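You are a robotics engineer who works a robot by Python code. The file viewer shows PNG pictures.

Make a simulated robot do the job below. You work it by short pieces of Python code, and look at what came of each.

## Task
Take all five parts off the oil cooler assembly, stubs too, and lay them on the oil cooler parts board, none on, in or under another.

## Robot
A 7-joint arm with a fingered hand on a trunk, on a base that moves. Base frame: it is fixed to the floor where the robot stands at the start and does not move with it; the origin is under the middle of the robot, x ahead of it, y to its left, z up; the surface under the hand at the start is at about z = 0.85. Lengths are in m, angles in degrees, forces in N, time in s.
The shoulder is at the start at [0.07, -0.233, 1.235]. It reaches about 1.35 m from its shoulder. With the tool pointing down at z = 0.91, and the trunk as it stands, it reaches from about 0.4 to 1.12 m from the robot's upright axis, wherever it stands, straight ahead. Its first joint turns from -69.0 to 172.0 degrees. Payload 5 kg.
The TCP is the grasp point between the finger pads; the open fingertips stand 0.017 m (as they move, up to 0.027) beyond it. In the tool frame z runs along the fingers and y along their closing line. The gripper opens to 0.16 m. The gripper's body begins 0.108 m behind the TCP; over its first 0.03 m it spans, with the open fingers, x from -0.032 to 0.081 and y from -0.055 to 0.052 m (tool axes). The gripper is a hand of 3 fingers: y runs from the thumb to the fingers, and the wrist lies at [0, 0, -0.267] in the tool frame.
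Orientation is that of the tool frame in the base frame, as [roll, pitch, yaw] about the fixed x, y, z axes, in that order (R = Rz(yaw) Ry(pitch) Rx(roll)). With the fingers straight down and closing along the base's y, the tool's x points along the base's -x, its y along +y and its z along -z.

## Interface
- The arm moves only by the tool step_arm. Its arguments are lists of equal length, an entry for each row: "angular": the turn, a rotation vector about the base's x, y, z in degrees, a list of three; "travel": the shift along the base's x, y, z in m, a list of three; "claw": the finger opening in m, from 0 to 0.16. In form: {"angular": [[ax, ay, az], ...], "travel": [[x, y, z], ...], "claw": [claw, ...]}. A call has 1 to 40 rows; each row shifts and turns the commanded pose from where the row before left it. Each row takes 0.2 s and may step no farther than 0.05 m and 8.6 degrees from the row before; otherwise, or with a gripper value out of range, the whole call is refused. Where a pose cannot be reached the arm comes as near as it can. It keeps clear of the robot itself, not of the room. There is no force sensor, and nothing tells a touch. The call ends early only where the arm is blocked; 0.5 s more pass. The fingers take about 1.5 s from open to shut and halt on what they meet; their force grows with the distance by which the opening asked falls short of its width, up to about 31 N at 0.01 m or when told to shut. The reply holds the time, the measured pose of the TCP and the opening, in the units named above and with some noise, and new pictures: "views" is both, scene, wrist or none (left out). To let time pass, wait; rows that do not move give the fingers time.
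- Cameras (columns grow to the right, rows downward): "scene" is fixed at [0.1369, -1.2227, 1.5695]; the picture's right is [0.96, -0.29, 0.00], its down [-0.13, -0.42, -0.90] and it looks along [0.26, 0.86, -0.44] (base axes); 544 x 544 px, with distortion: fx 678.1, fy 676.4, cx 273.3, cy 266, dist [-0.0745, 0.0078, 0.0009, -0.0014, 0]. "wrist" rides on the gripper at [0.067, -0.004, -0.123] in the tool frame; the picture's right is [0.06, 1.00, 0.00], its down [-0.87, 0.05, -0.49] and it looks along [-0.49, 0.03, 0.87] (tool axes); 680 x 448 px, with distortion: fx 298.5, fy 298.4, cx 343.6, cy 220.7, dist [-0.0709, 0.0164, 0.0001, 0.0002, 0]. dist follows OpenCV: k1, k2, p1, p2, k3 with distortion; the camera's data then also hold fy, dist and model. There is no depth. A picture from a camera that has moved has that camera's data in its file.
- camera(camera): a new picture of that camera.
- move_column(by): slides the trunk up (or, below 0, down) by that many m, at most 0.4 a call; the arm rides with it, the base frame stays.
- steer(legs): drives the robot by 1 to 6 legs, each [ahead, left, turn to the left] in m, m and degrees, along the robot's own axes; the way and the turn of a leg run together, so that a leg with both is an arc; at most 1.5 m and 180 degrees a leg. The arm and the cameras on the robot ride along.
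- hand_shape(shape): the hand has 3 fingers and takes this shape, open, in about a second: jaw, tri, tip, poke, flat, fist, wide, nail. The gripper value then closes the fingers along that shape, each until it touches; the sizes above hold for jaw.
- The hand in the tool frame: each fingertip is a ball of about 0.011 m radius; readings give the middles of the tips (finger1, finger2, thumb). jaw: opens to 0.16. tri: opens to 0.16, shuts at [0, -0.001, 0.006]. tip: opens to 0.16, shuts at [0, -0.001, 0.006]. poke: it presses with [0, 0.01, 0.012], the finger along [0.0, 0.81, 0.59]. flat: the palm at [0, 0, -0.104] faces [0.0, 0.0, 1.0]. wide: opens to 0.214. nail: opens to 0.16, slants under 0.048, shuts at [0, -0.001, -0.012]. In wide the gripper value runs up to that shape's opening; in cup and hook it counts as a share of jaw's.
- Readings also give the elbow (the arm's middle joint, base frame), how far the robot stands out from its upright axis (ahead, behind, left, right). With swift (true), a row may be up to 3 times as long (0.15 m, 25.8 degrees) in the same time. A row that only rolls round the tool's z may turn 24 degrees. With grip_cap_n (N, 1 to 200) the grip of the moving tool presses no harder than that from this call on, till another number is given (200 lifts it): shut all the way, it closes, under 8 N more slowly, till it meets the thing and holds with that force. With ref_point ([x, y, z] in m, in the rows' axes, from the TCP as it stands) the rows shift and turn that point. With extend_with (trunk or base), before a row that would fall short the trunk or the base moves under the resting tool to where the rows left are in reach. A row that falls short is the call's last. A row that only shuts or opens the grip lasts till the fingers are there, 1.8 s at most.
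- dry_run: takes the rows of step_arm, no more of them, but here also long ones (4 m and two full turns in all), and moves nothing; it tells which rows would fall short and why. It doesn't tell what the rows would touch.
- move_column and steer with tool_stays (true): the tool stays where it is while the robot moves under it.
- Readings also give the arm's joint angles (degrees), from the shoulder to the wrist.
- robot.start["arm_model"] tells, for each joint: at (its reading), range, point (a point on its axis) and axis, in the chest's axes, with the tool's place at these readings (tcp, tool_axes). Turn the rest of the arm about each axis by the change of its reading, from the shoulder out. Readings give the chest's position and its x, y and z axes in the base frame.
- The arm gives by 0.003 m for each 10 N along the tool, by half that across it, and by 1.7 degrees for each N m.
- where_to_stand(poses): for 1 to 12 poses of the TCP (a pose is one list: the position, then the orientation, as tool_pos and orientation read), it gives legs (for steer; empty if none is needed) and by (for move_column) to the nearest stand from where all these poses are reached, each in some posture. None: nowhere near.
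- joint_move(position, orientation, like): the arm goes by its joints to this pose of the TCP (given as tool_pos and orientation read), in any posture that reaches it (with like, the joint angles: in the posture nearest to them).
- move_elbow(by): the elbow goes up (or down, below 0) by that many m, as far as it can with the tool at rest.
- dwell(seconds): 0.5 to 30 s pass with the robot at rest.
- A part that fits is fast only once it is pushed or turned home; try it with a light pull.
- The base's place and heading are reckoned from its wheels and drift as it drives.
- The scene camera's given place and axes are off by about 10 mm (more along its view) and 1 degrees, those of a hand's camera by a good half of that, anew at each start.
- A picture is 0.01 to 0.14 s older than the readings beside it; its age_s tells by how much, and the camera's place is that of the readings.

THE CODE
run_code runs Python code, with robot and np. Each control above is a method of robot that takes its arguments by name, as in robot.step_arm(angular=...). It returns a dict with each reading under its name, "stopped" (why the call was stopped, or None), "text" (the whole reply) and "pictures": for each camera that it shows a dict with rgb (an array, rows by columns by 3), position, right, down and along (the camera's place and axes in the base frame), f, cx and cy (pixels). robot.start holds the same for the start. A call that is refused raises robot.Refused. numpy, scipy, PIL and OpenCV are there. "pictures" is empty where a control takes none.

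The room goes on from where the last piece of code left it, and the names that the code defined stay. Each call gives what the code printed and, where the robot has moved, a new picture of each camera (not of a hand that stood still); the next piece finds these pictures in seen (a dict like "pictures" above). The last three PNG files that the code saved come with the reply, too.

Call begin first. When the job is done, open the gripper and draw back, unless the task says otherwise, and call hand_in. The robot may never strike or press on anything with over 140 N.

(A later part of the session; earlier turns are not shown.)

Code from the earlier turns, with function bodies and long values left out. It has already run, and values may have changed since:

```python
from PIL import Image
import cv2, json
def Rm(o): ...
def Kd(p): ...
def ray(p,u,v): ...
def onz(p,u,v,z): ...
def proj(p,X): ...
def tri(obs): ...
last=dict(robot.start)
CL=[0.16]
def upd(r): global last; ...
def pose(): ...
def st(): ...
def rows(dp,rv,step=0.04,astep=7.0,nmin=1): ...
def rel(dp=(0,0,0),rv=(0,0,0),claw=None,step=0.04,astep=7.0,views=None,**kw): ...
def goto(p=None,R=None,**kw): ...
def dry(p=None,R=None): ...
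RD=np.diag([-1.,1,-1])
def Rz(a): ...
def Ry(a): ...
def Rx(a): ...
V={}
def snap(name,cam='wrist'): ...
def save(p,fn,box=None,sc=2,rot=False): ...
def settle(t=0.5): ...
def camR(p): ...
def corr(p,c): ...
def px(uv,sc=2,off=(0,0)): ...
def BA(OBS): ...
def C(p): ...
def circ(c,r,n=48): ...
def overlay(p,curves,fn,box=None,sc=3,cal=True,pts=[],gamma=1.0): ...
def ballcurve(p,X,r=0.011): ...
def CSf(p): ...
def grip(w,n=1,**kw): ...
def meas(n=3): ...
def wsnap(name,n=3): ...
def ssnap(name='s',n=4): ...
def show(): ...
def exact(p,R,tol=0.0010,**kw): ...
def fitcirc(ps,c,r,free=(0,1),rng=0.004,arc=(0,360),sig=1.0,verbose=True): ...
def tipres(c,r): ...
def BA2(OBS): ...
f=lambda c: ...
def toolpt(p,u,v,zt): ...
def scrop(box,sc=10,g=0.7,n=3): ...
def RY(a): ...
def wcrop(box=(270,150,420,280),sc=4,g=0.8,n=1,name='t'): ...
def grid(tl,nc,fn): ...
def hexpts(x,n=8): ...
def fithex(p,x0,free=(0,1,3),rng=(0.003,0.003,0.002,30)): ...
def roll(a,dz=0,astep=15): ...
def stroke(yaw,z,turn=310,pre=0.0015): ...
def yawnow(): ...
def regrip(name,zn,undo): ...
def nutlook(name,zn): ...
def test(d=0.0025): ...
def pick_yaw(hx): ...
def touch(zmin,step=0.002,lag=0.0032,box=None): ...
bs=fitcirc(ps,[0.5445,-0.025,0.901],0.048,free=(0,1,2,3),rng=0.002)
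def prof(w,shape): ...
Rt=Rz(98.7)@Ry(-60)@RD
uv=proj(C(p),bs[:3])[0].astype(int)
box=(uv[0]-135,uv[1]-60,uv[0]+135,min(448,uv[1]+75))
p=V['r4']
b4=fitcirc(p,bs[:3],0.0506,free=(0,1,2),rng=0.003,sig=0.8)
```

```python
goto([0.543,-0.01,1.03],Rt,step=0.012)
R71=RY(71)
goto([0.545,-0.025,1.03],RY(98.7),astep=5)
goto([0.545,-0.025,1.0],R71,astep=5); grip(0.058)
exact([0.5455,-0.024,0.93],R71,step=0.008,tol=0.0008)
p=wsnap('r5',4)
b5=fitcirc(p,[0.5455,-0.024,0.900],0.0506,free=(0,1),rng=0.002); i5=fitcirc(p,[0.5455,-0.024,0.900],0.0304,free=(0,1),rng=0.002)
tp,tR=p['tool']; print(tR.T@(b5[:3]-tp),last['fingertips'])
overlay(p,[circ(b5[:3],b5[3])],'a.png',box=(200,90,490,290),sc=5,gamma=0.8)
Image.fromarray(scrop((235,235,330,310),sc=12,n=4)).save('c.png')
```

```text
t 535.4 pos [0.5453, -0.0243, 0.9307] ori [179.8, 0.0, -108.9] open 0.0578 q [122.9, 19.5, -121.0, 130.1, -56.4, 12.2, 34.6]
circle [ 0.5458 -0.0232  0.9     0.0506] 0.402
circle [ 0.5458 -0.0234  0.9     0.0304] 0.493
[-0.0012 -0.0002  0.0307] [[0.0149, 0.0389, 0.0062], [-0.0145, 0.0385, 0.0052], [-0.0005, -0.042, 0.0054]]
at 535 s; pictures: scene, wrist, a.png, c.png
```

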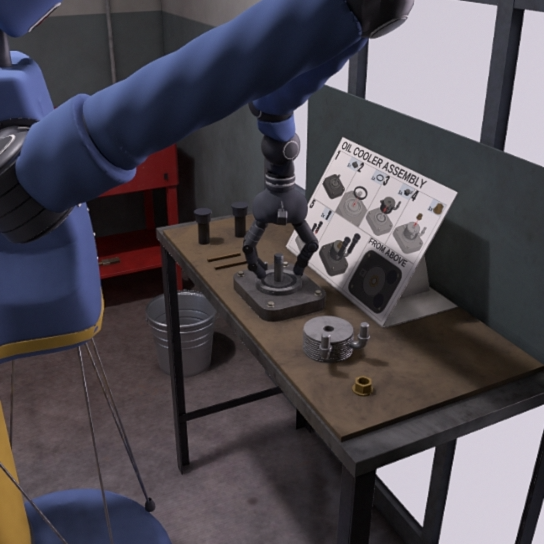

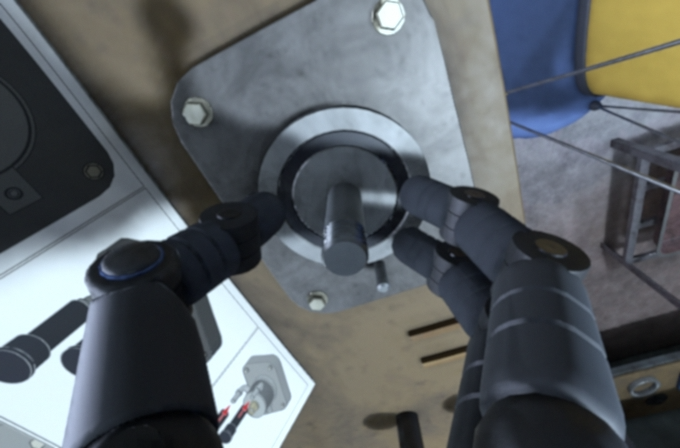

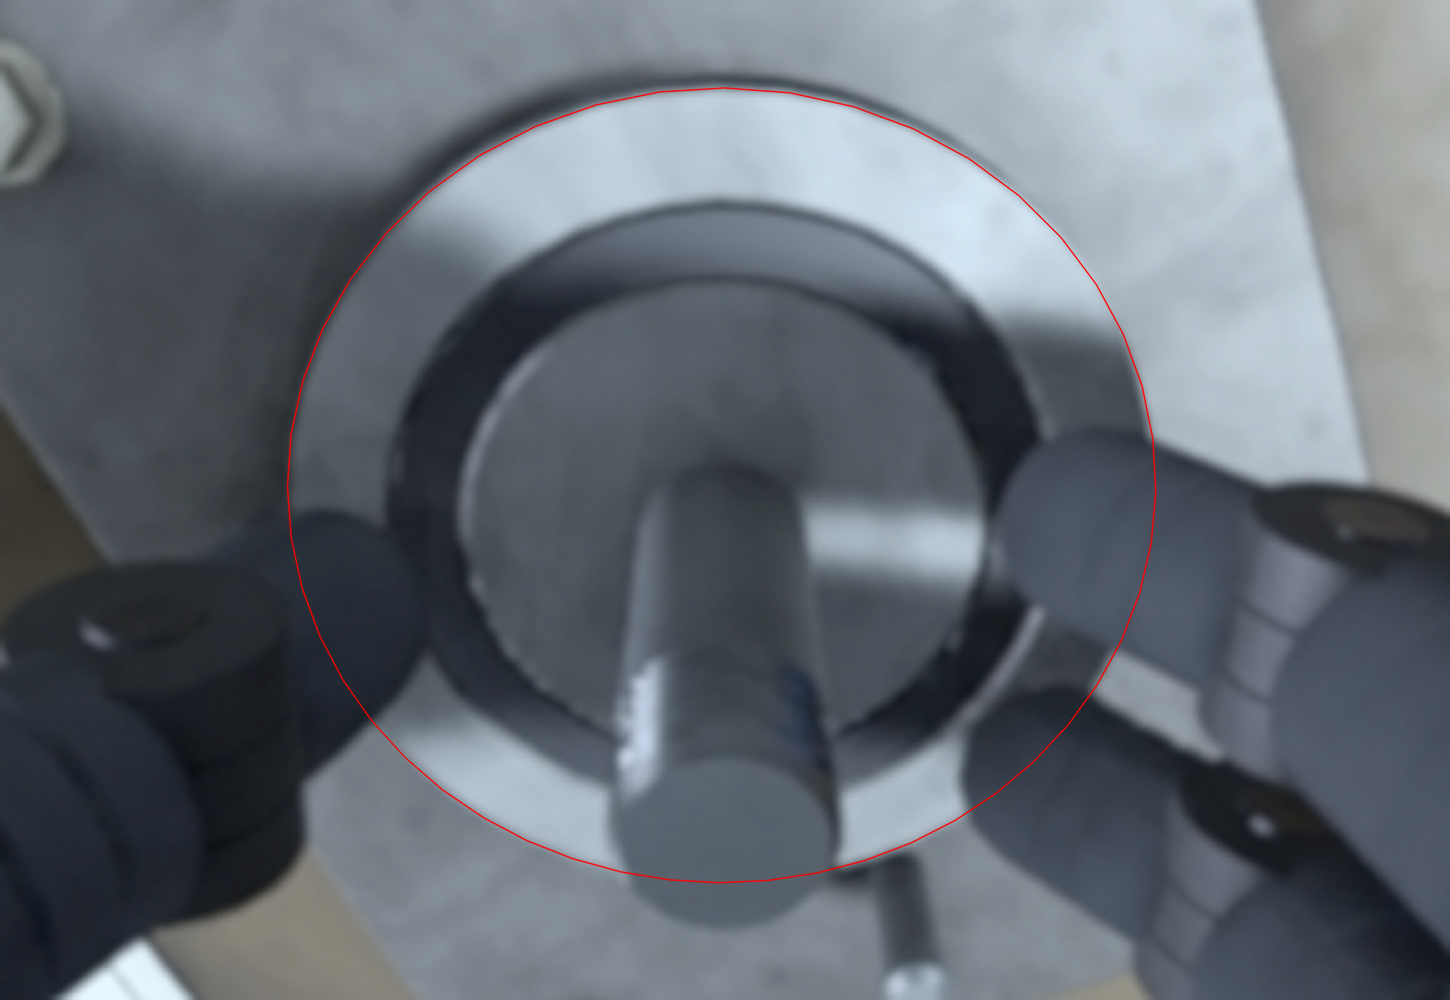

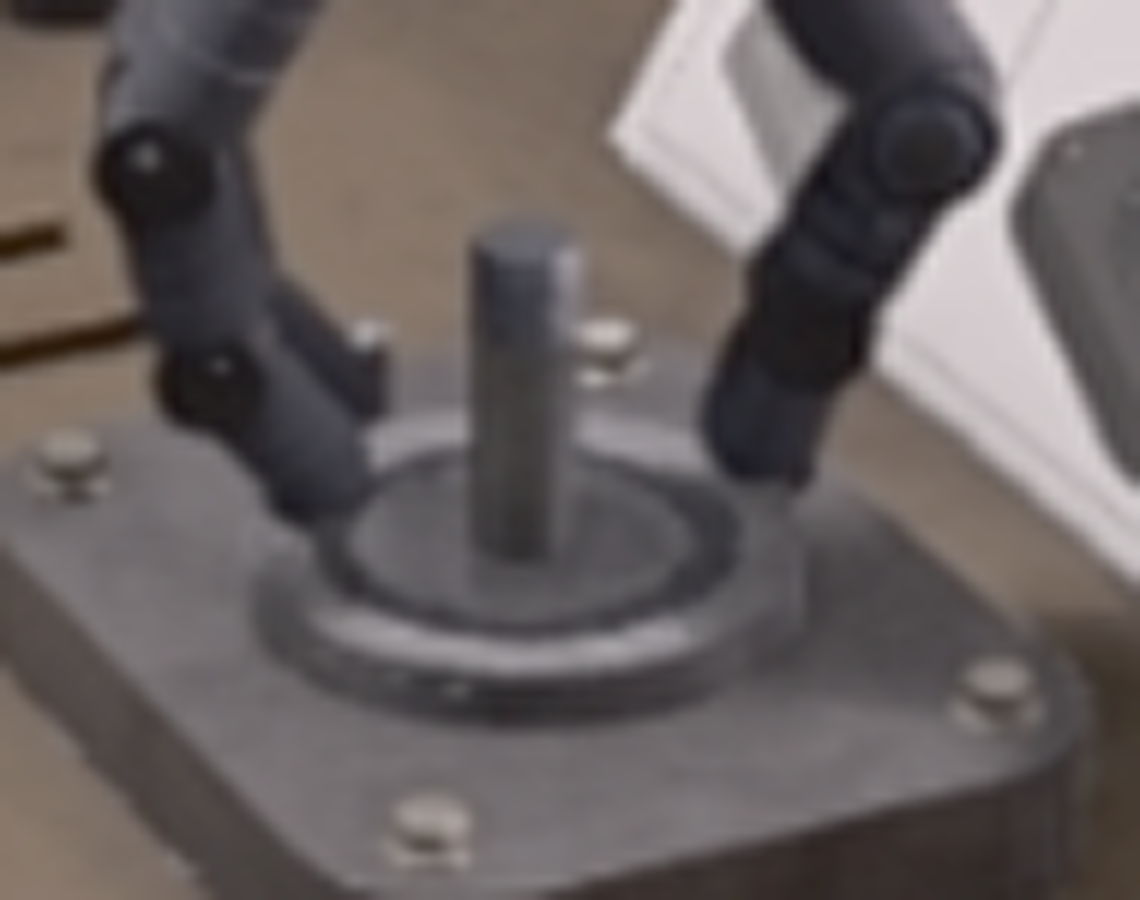

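```python
RC=np.array([0.5458,-0.0236])
ty=R71[:,1]; tx=R71[:,0]
exact(np.r_[RC,0.923]+0.002*ty,R71,step=0.004,tol=0.0008)
def down(zmin,step=0.0015,lag=0.003):
    cmd=last['tool_pos'][2]
    while cmd>zmin:
        rel([0,0,-step]); cmd-=step; settle()
        print('cmd',round(cmd,4),last['tool_pos'],last['orientation'],last['opening'],last['fingertips'])
        if last['tool_pos'][2]-cmd>lag: print('touch'); break
    return cmd
cmd=down(0.911,lag=0.0025)
def look(n=3):
    a=wcrop((220,110,470,290),sc=3,n=n,g=0.7); b=scrop((240,250,320,307),sc=9,n=n)
    return np.hstack([a,cv2.resize(b,(760,540))])
tl=[look()]; grid(tl,1,'a.png')
```

```text
t 541.6 pos [0.544, -0.0222, 0.9236] ori [-179.8, -0.2, -109.3] open 0.0578 q [122.2, 19.0, -121.0, 130.1, -56.7, 11.5, 35.5]
cmd 0.9221 [0.5432, -0.0224, 0.9216] [-179.8, -0.3, -109.3] 0.0578 [[0.0149, 0.0389, 0.0062], [-0.0145, 0.0385, 0.0052], [-0.0005, -0.042, 0.0054]]
cmd 0.9206 [0.543, -0.0228, 0.92] [-179.9, -0.2, -109.3] 0.0583 [[0.0149, 0.0389, 0.0062], [-0.0145, 0.0385, 0.0052], [-0.0005, -0.042, 0.0054]]
cmd 0.9191 [0.5428, -0.0228, 0.9199] [179.7, -0.2, -109.4] 0.0579 [[0.0149, 0.0389, 0.0062], [-0.0145, 0.0385, 0.0052], [-0.0005, -0.042, 0.0054]]
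cmd 0.9176 [0.5425, -0.0228, 0.9202] [179.8, -0.1, -109.4] 0.0565 [[0.015, 0.0409, 0.0065], [-0.0145, 0.0385, 0.0052], [-0.0005, -0.042, 0.0054]]
touch
at 546 s; pictures: scene, wrist, a.png
```

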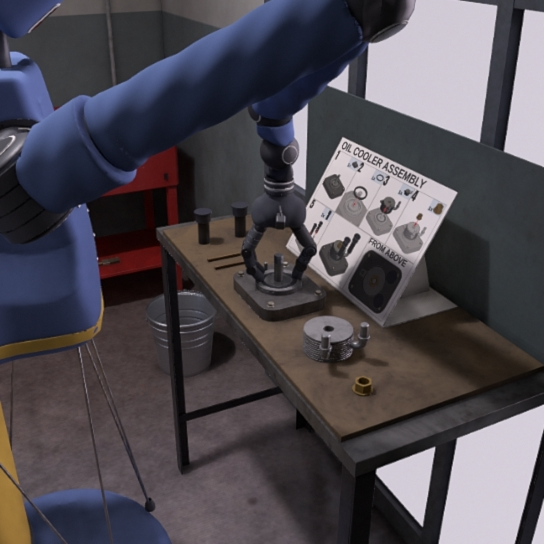

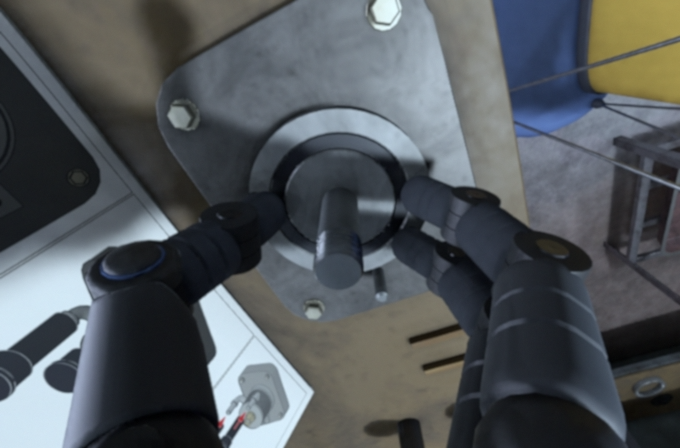

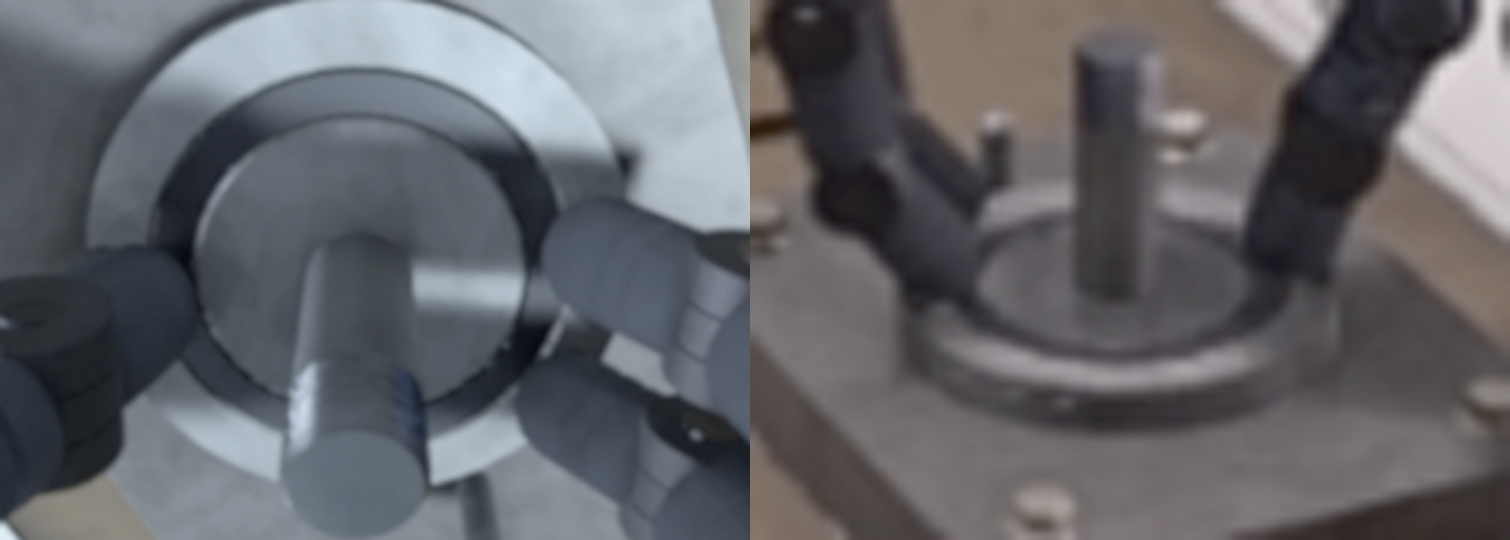

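```python
rel([0,0,-0.0015]); settle(); print(last['tool_pos'],last['orientation'],last['fingertips'])
tl=[]
for w in (0.050,0.044,0.038):
    grip(w,grip_cap_n=10); settle(); print(w,last['opening'],last['tool_pos'],last['orientation'],last['fingertips']); tl.append(look())
grid(tl,1,'a.png')
```

```text
[0.5425, -0.023, 0.9196] [179.7, -0.1, -109.4] [[0.0145, 0.0393, 0.0063], [-0.0147, 0.0398, 0.0056], [-0.0005, -0.042, 0.0054]]
0.05 0.0469 [0.5447, -0.0233, 0.9196] [180.0, -0.1, -109.4] [[0.0145, 0.0334, 0.0058], [-0.0157, 0.0313, 0.0053], [0.0004, -0.0363, 0.0047]]
0.044 0.0435 [0.5436, -0.0229, 0.9198] [180.0, -0.1, -109.4] [[0.0149, 0.0307, 0.0056], [-0.0145, 0.0288, 0.0063], [0.0003, -0.0342, 0.0048]]
0.038 0.0444 [0.5436, -0.0228, 0.9192] [179.9, -0.2, -109.4] [[0.0145, 0.0283, 0.0048], [-0.0145, 0.0288, 0.0063], [-0.0003, -0.034, 0.0049]]
at 551 s; pictures: scene, wrist, a.png
```

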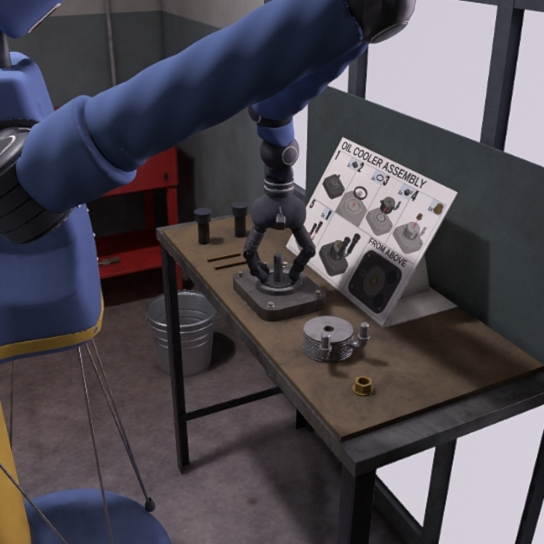

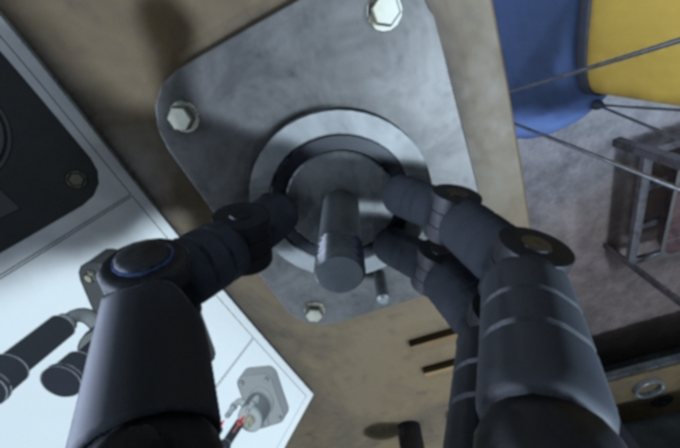

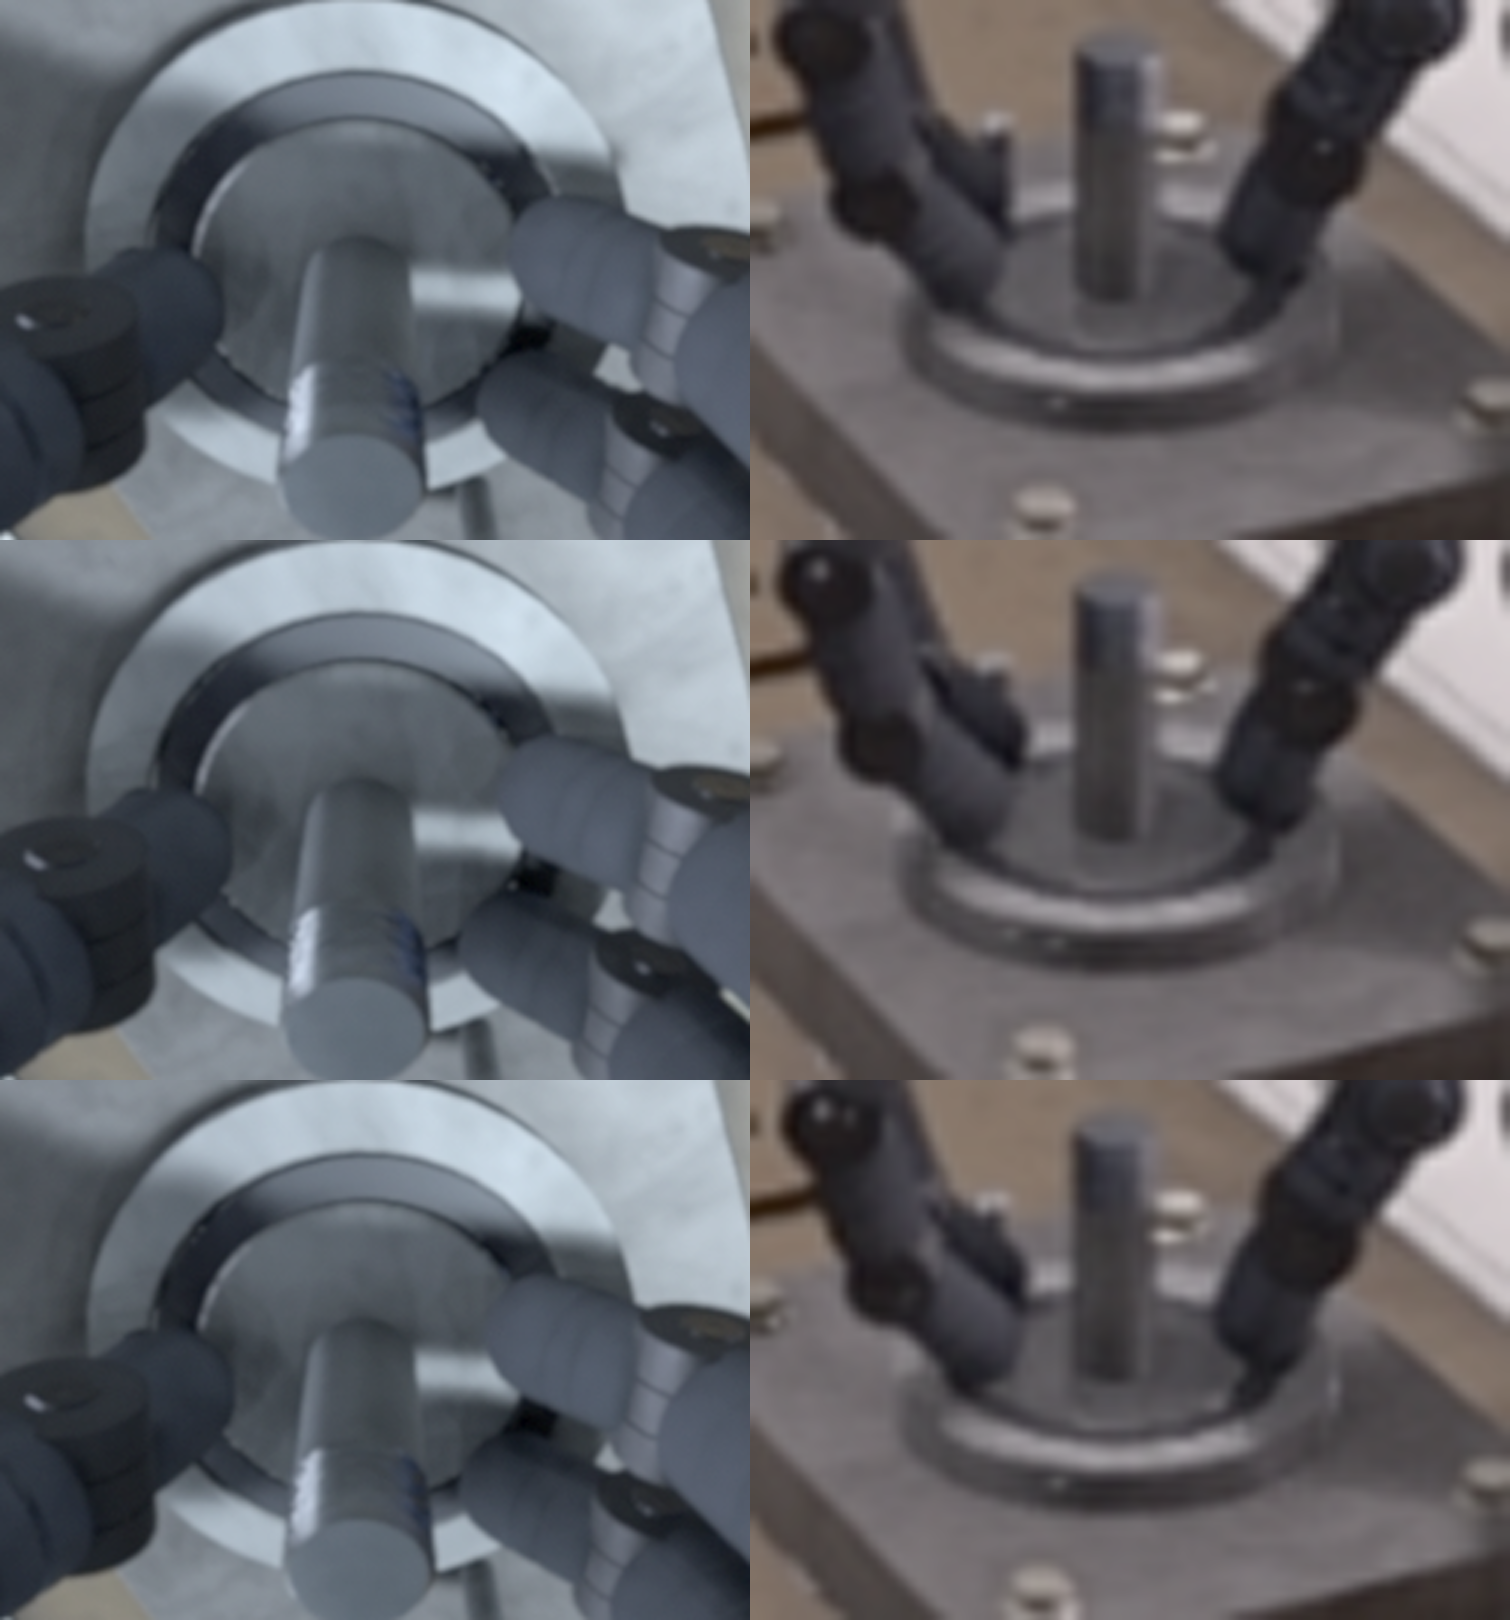

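```python
tl=[]
for d in (0.004,0.002,0.003):
    rel([0,0,d],step=0.001); settle(); print(last['opening'],last['tool_pos'],last['orientation'],last['fingertips']); tl.append(look())
grid(tl,1,'a.png')
```

```text
0.0411 [0.5444, -0.0226, 0.9193] [-179.9, -0.3, -109.4] [[0.0152, 0.0302, 0.0056], [-0.0148, 0.0241, 0.0051], [-0.0007, -0.0332, 0.0042]]
0.0373 [0.5437, -0.0227, 0.9207] [-179.9, -0.2, -109.3] [[0.0153, 0.03, 0.0059], [-0.0147, 0.029, 0.0059], [-0.0001, -0.0319, 0.0051]]
0.038 [0.5434, -0.0212, 0.924] [-179.8, -0.2, -109.3] [[0.0153, 0.03, 0.0059], [-0.0147, 0.029, 0.0059], [0.0004, -0.0317, 0.0047]]
at 556 s; pictures: scene, wrist, a.png
```

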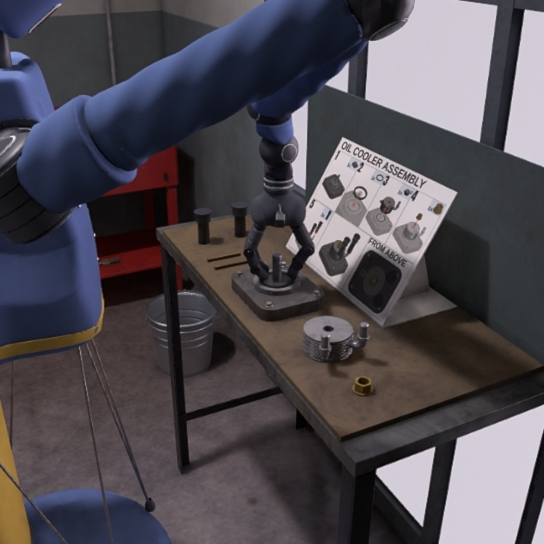

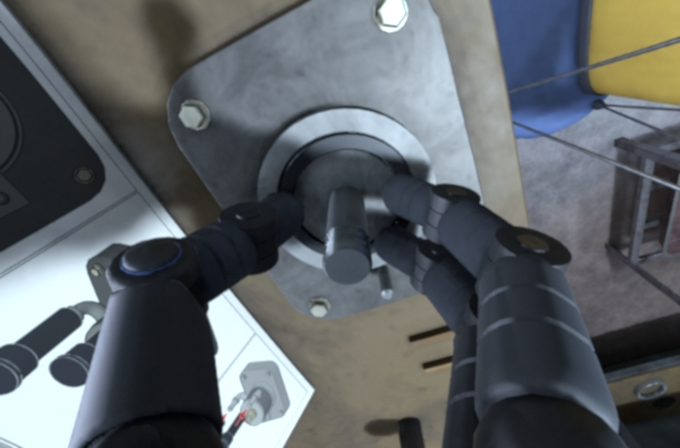

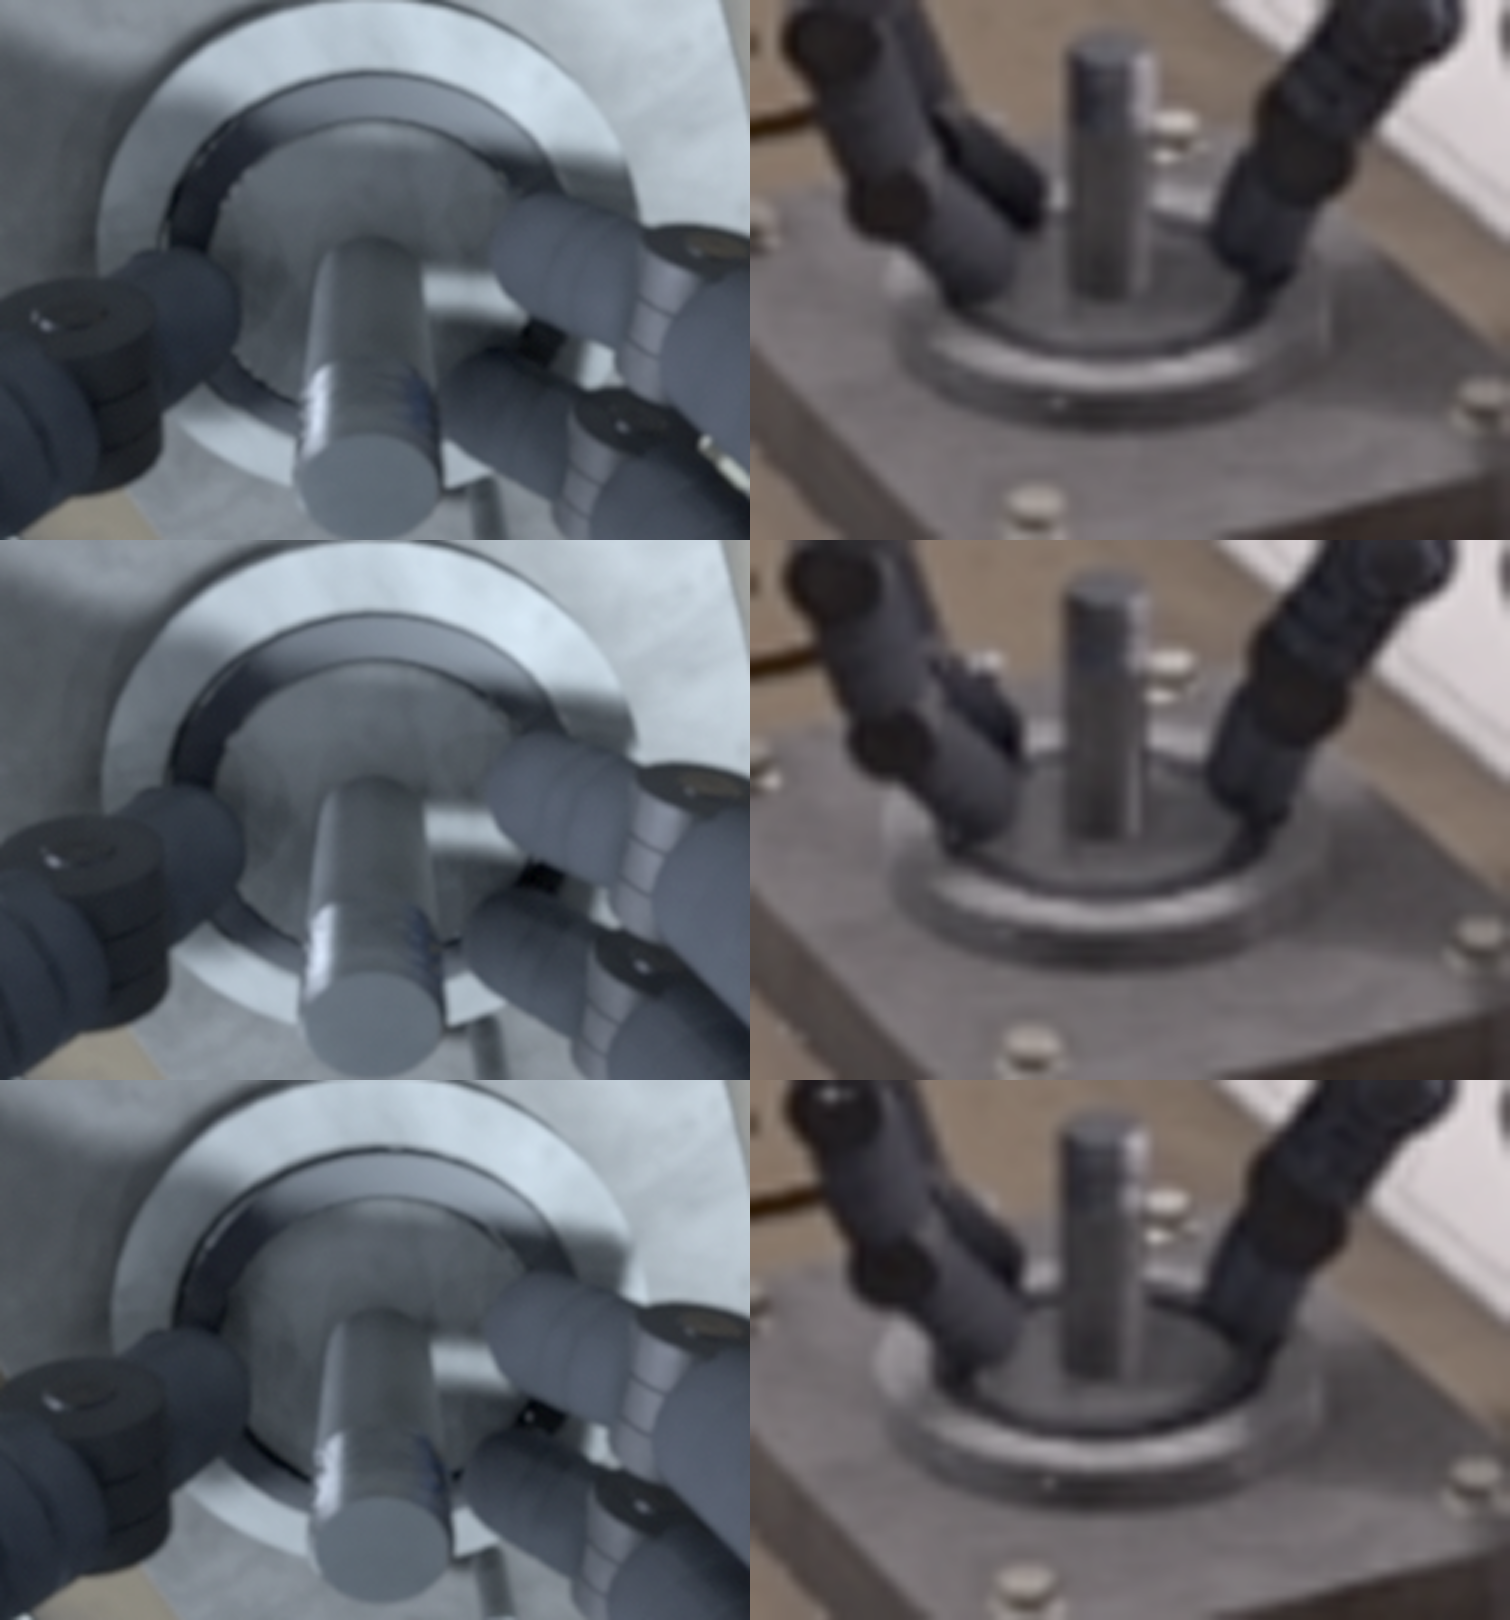

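```python
p=wsnap('r6',8)
overlay(p,[],'a.png',box=(245,95,445,285),sc=7,gamma=0.55)
Image.fromarray(scrop((240,245,320,307),sc=16,n=10,g=0.6)).save('b.png')
b6=fitcirc(p,[0.542,-0.022,0.901],0.0506,free=(0,1),rng=0.003,arc=(180,330))
tp,tR=p['tool']; print(tR.T@(b6[:3]-tp))
```

```text
circle [ 0.542  -0.0211  0.901   0.0506] 0.543
[0.0003 0.0014 0.023 ]
at 559 s; pictures: a.png, b.png
```

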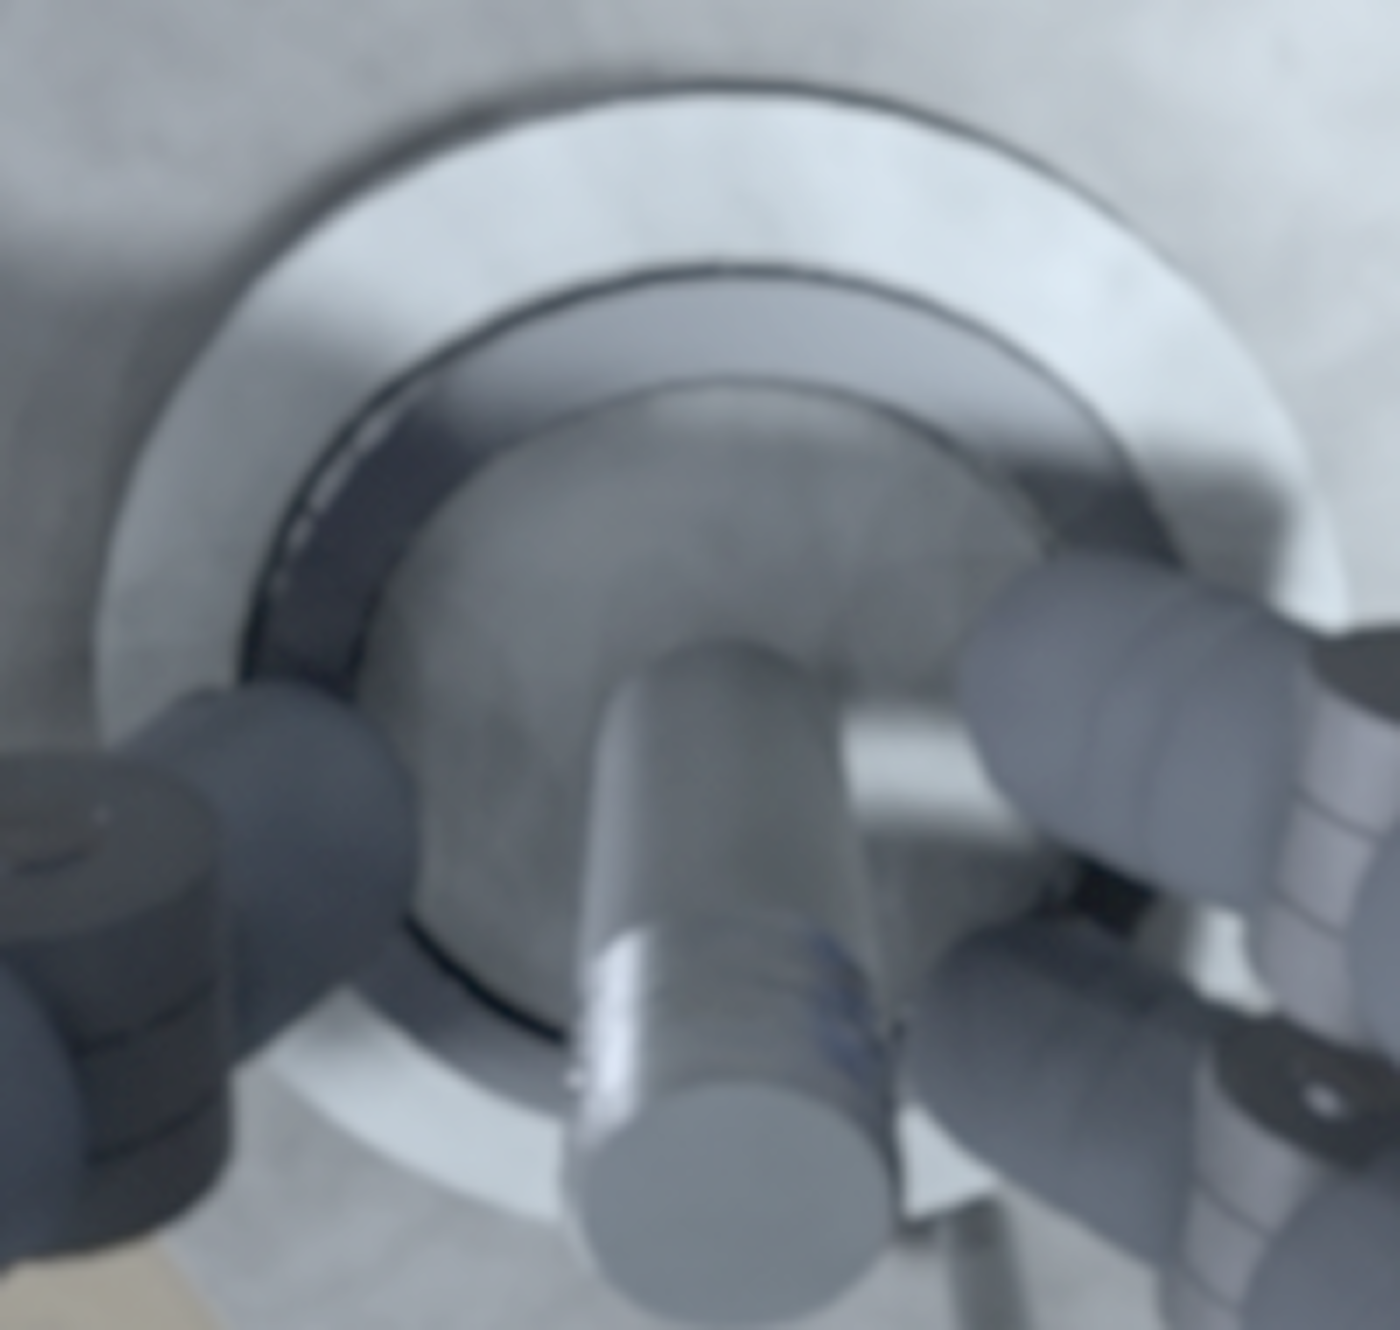

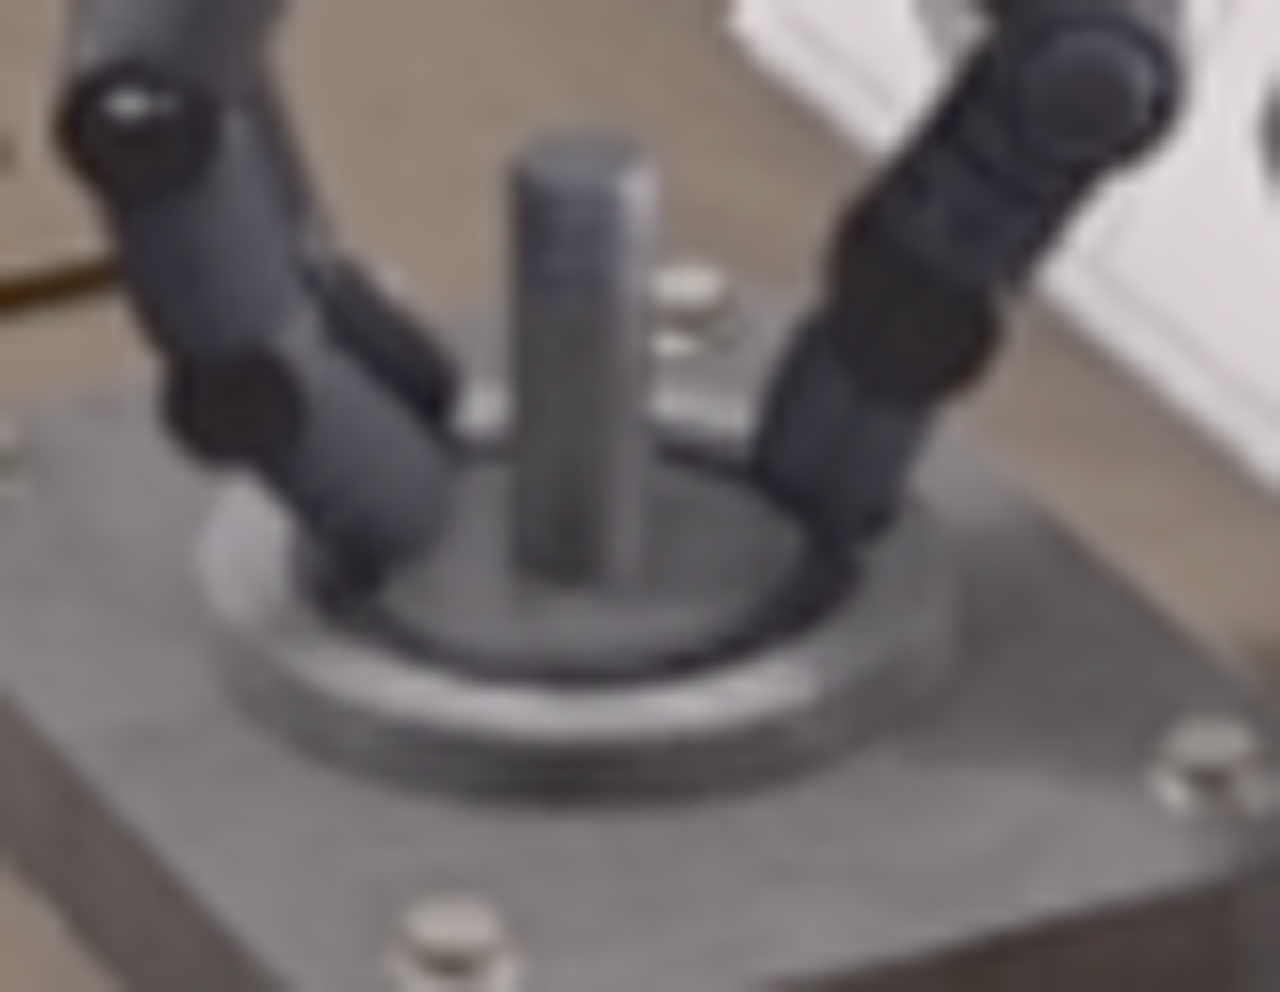

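```python
tl=[]
for d in (0.003,0.004):
    rel([0,0,d],step=0.001); settle(); print(last['opening'],last['tool_pos'],last['orientation'],last['fingertips']); tl.append(look(5))
grid(tl,1,'a.png')
```

```text
0.039 [0.5441, -0.0228, 0.9268] [-179.9, -0.2, -109.3] [[0.0153, 0.03, 0.0059], [-0.0147, 0.029, 0.0059], [0.0003, -0.0315, 0.0042]]
0.039 [0.5435, -0.0218, 0.9301] [-179.9, -0.2, -109.3] [[0.0153, 0.03, 0.0059], [-0.0147, 0.029, 0.0059], [0.0003, -0.0315, 0.0042]]
at 562 s; pictures: scene, wrist, a.png
```

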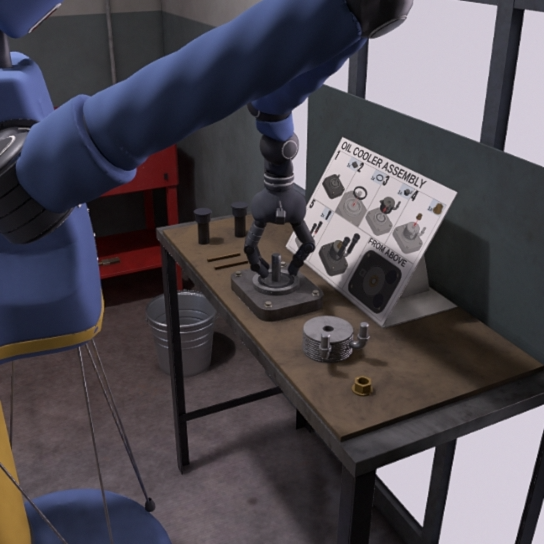

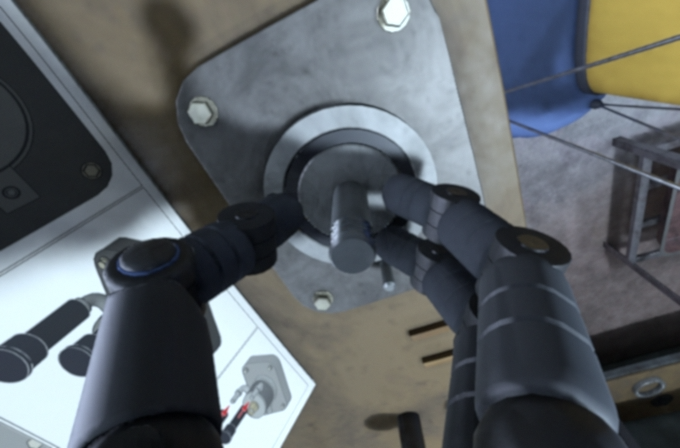

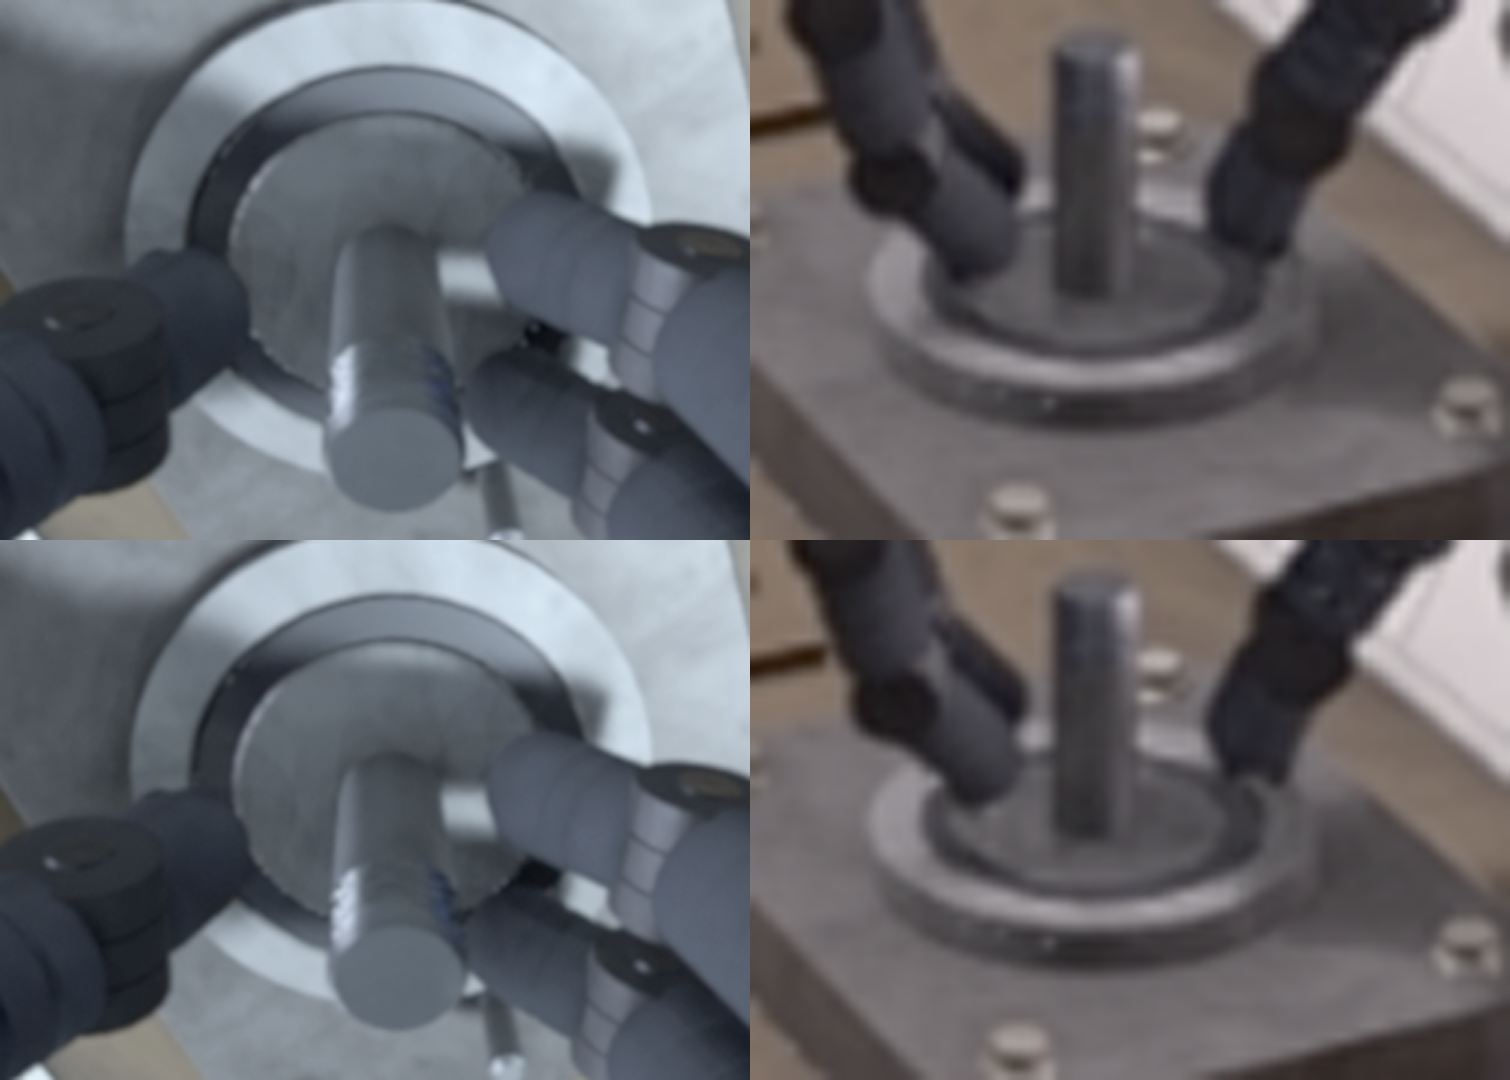

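```python
grip(0.06,grip_cap_n=200); rel([0,0,0.11],step=0.015); settle(); st()
tl=[]
for sh,w in (('fist',None),('poke',None),('flat',None),('nail',0.012)):
    upd(robot.hand_shape(shape=sh)); settle(1.5)
    if w is not None: grip(w); settle()
    print(sh,last['fingertips'])
    p=wsnap('h_'+sh,4); tl.append((255*(p['rgb']/255.)**0.6).astype(np.uint8))
grid(tl,2,'a.png')
upd(robot.hand_shape(shape='jaw')); settle(1.0); CL[0]=0.16
```

```text
t 565.7 pos [0.5427, -0.0228, 1.0426] ori [-179.9, -0.2, -109.3] open 0.0602 q [132.0, 22.0, -115.5, 129.7, -59.5, 24.6, 34.9]
fist [[0.0149, -0.0418, -0.0229], [-0.0149, -0.0408, -0.0242], [-0.0011, -0.001, -0.0071]]
poke [[0.0151, 0.0034, -0.0306], [-0.0145, 0.0018, -0.03], [0.0001, 0.0387, -0.0191]]
flat [[0.0147, 0.0005, 0.0137], [-0.0152, 0.0014, 0.0143], [-0.0005, 0.0183, 0.0064]]
nail [[0.0148, -0.003, -0.0201], [-0.015, -0.0026, -0.0194], [0.0006, -0.0016, -0.0185]]
at 585 s; pictures: scene, wrist, a.png
```

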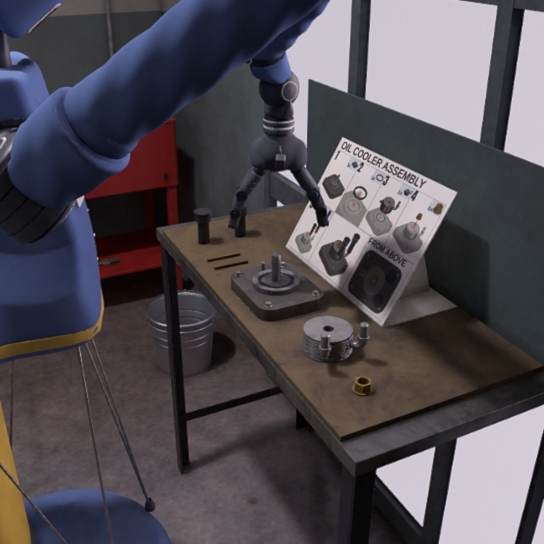

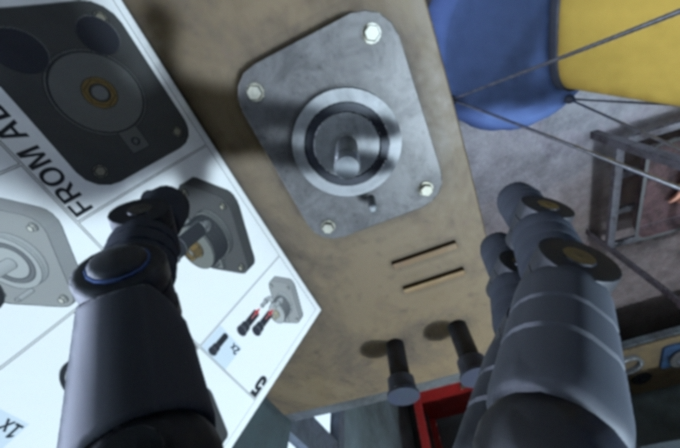

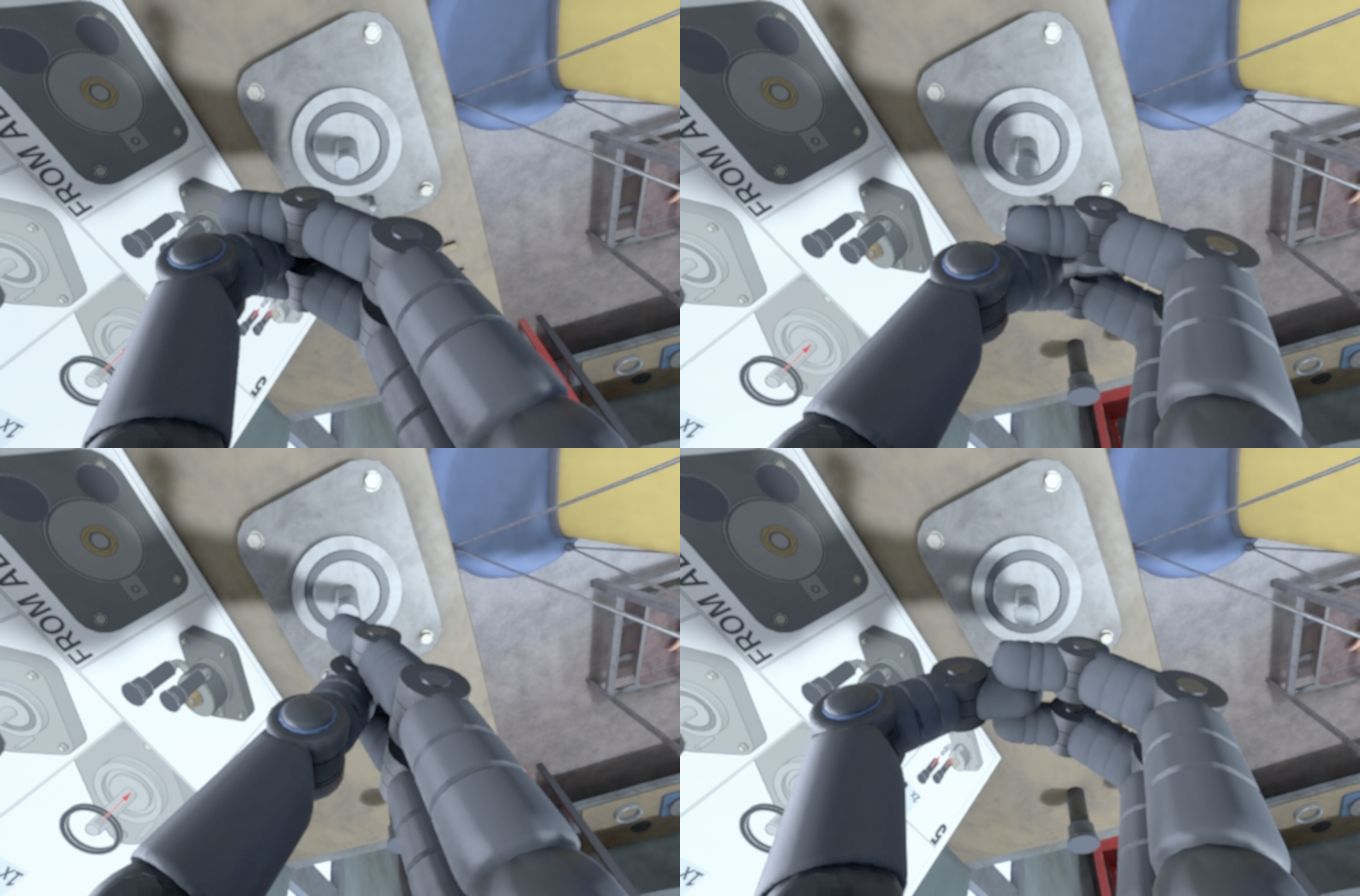

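```python
def zc(k,box,sc=9,g=0.5):
    return cv2.resize((255*(V[k]['rgb'][box[1]:box[3],box[0]:box[2]]/255.)**g).astype(np.uint8),None,fx=sc,fy=sc,interpolation=cv2.INTER_CUBIC)
grid([zc('h_poke',(310,190,390,260)),zc('h_nail',(300,180,380,250)),zc('f_nail_30',(250,180,330,250)),zc('f_nail_30',(355,175,435,245))],2,'a.png')
b7=fitcirc(V['h_flat'],[0.541,-0.021,0.9005],0.0506,free=(0,1),rng=0.003)
b7=fitcirc(V['h_poke'],[0.541,-0.021,0.9005],0.0506,free=(0,1),rng=0.003)
```

```text
circle [ 0.5404 -0.0224  0.9005  0.0506] 0.421
circle [ 0.5403 -0.0224  0.9005  0.0506] 0.447
at 585 s; pictures: a.png
```

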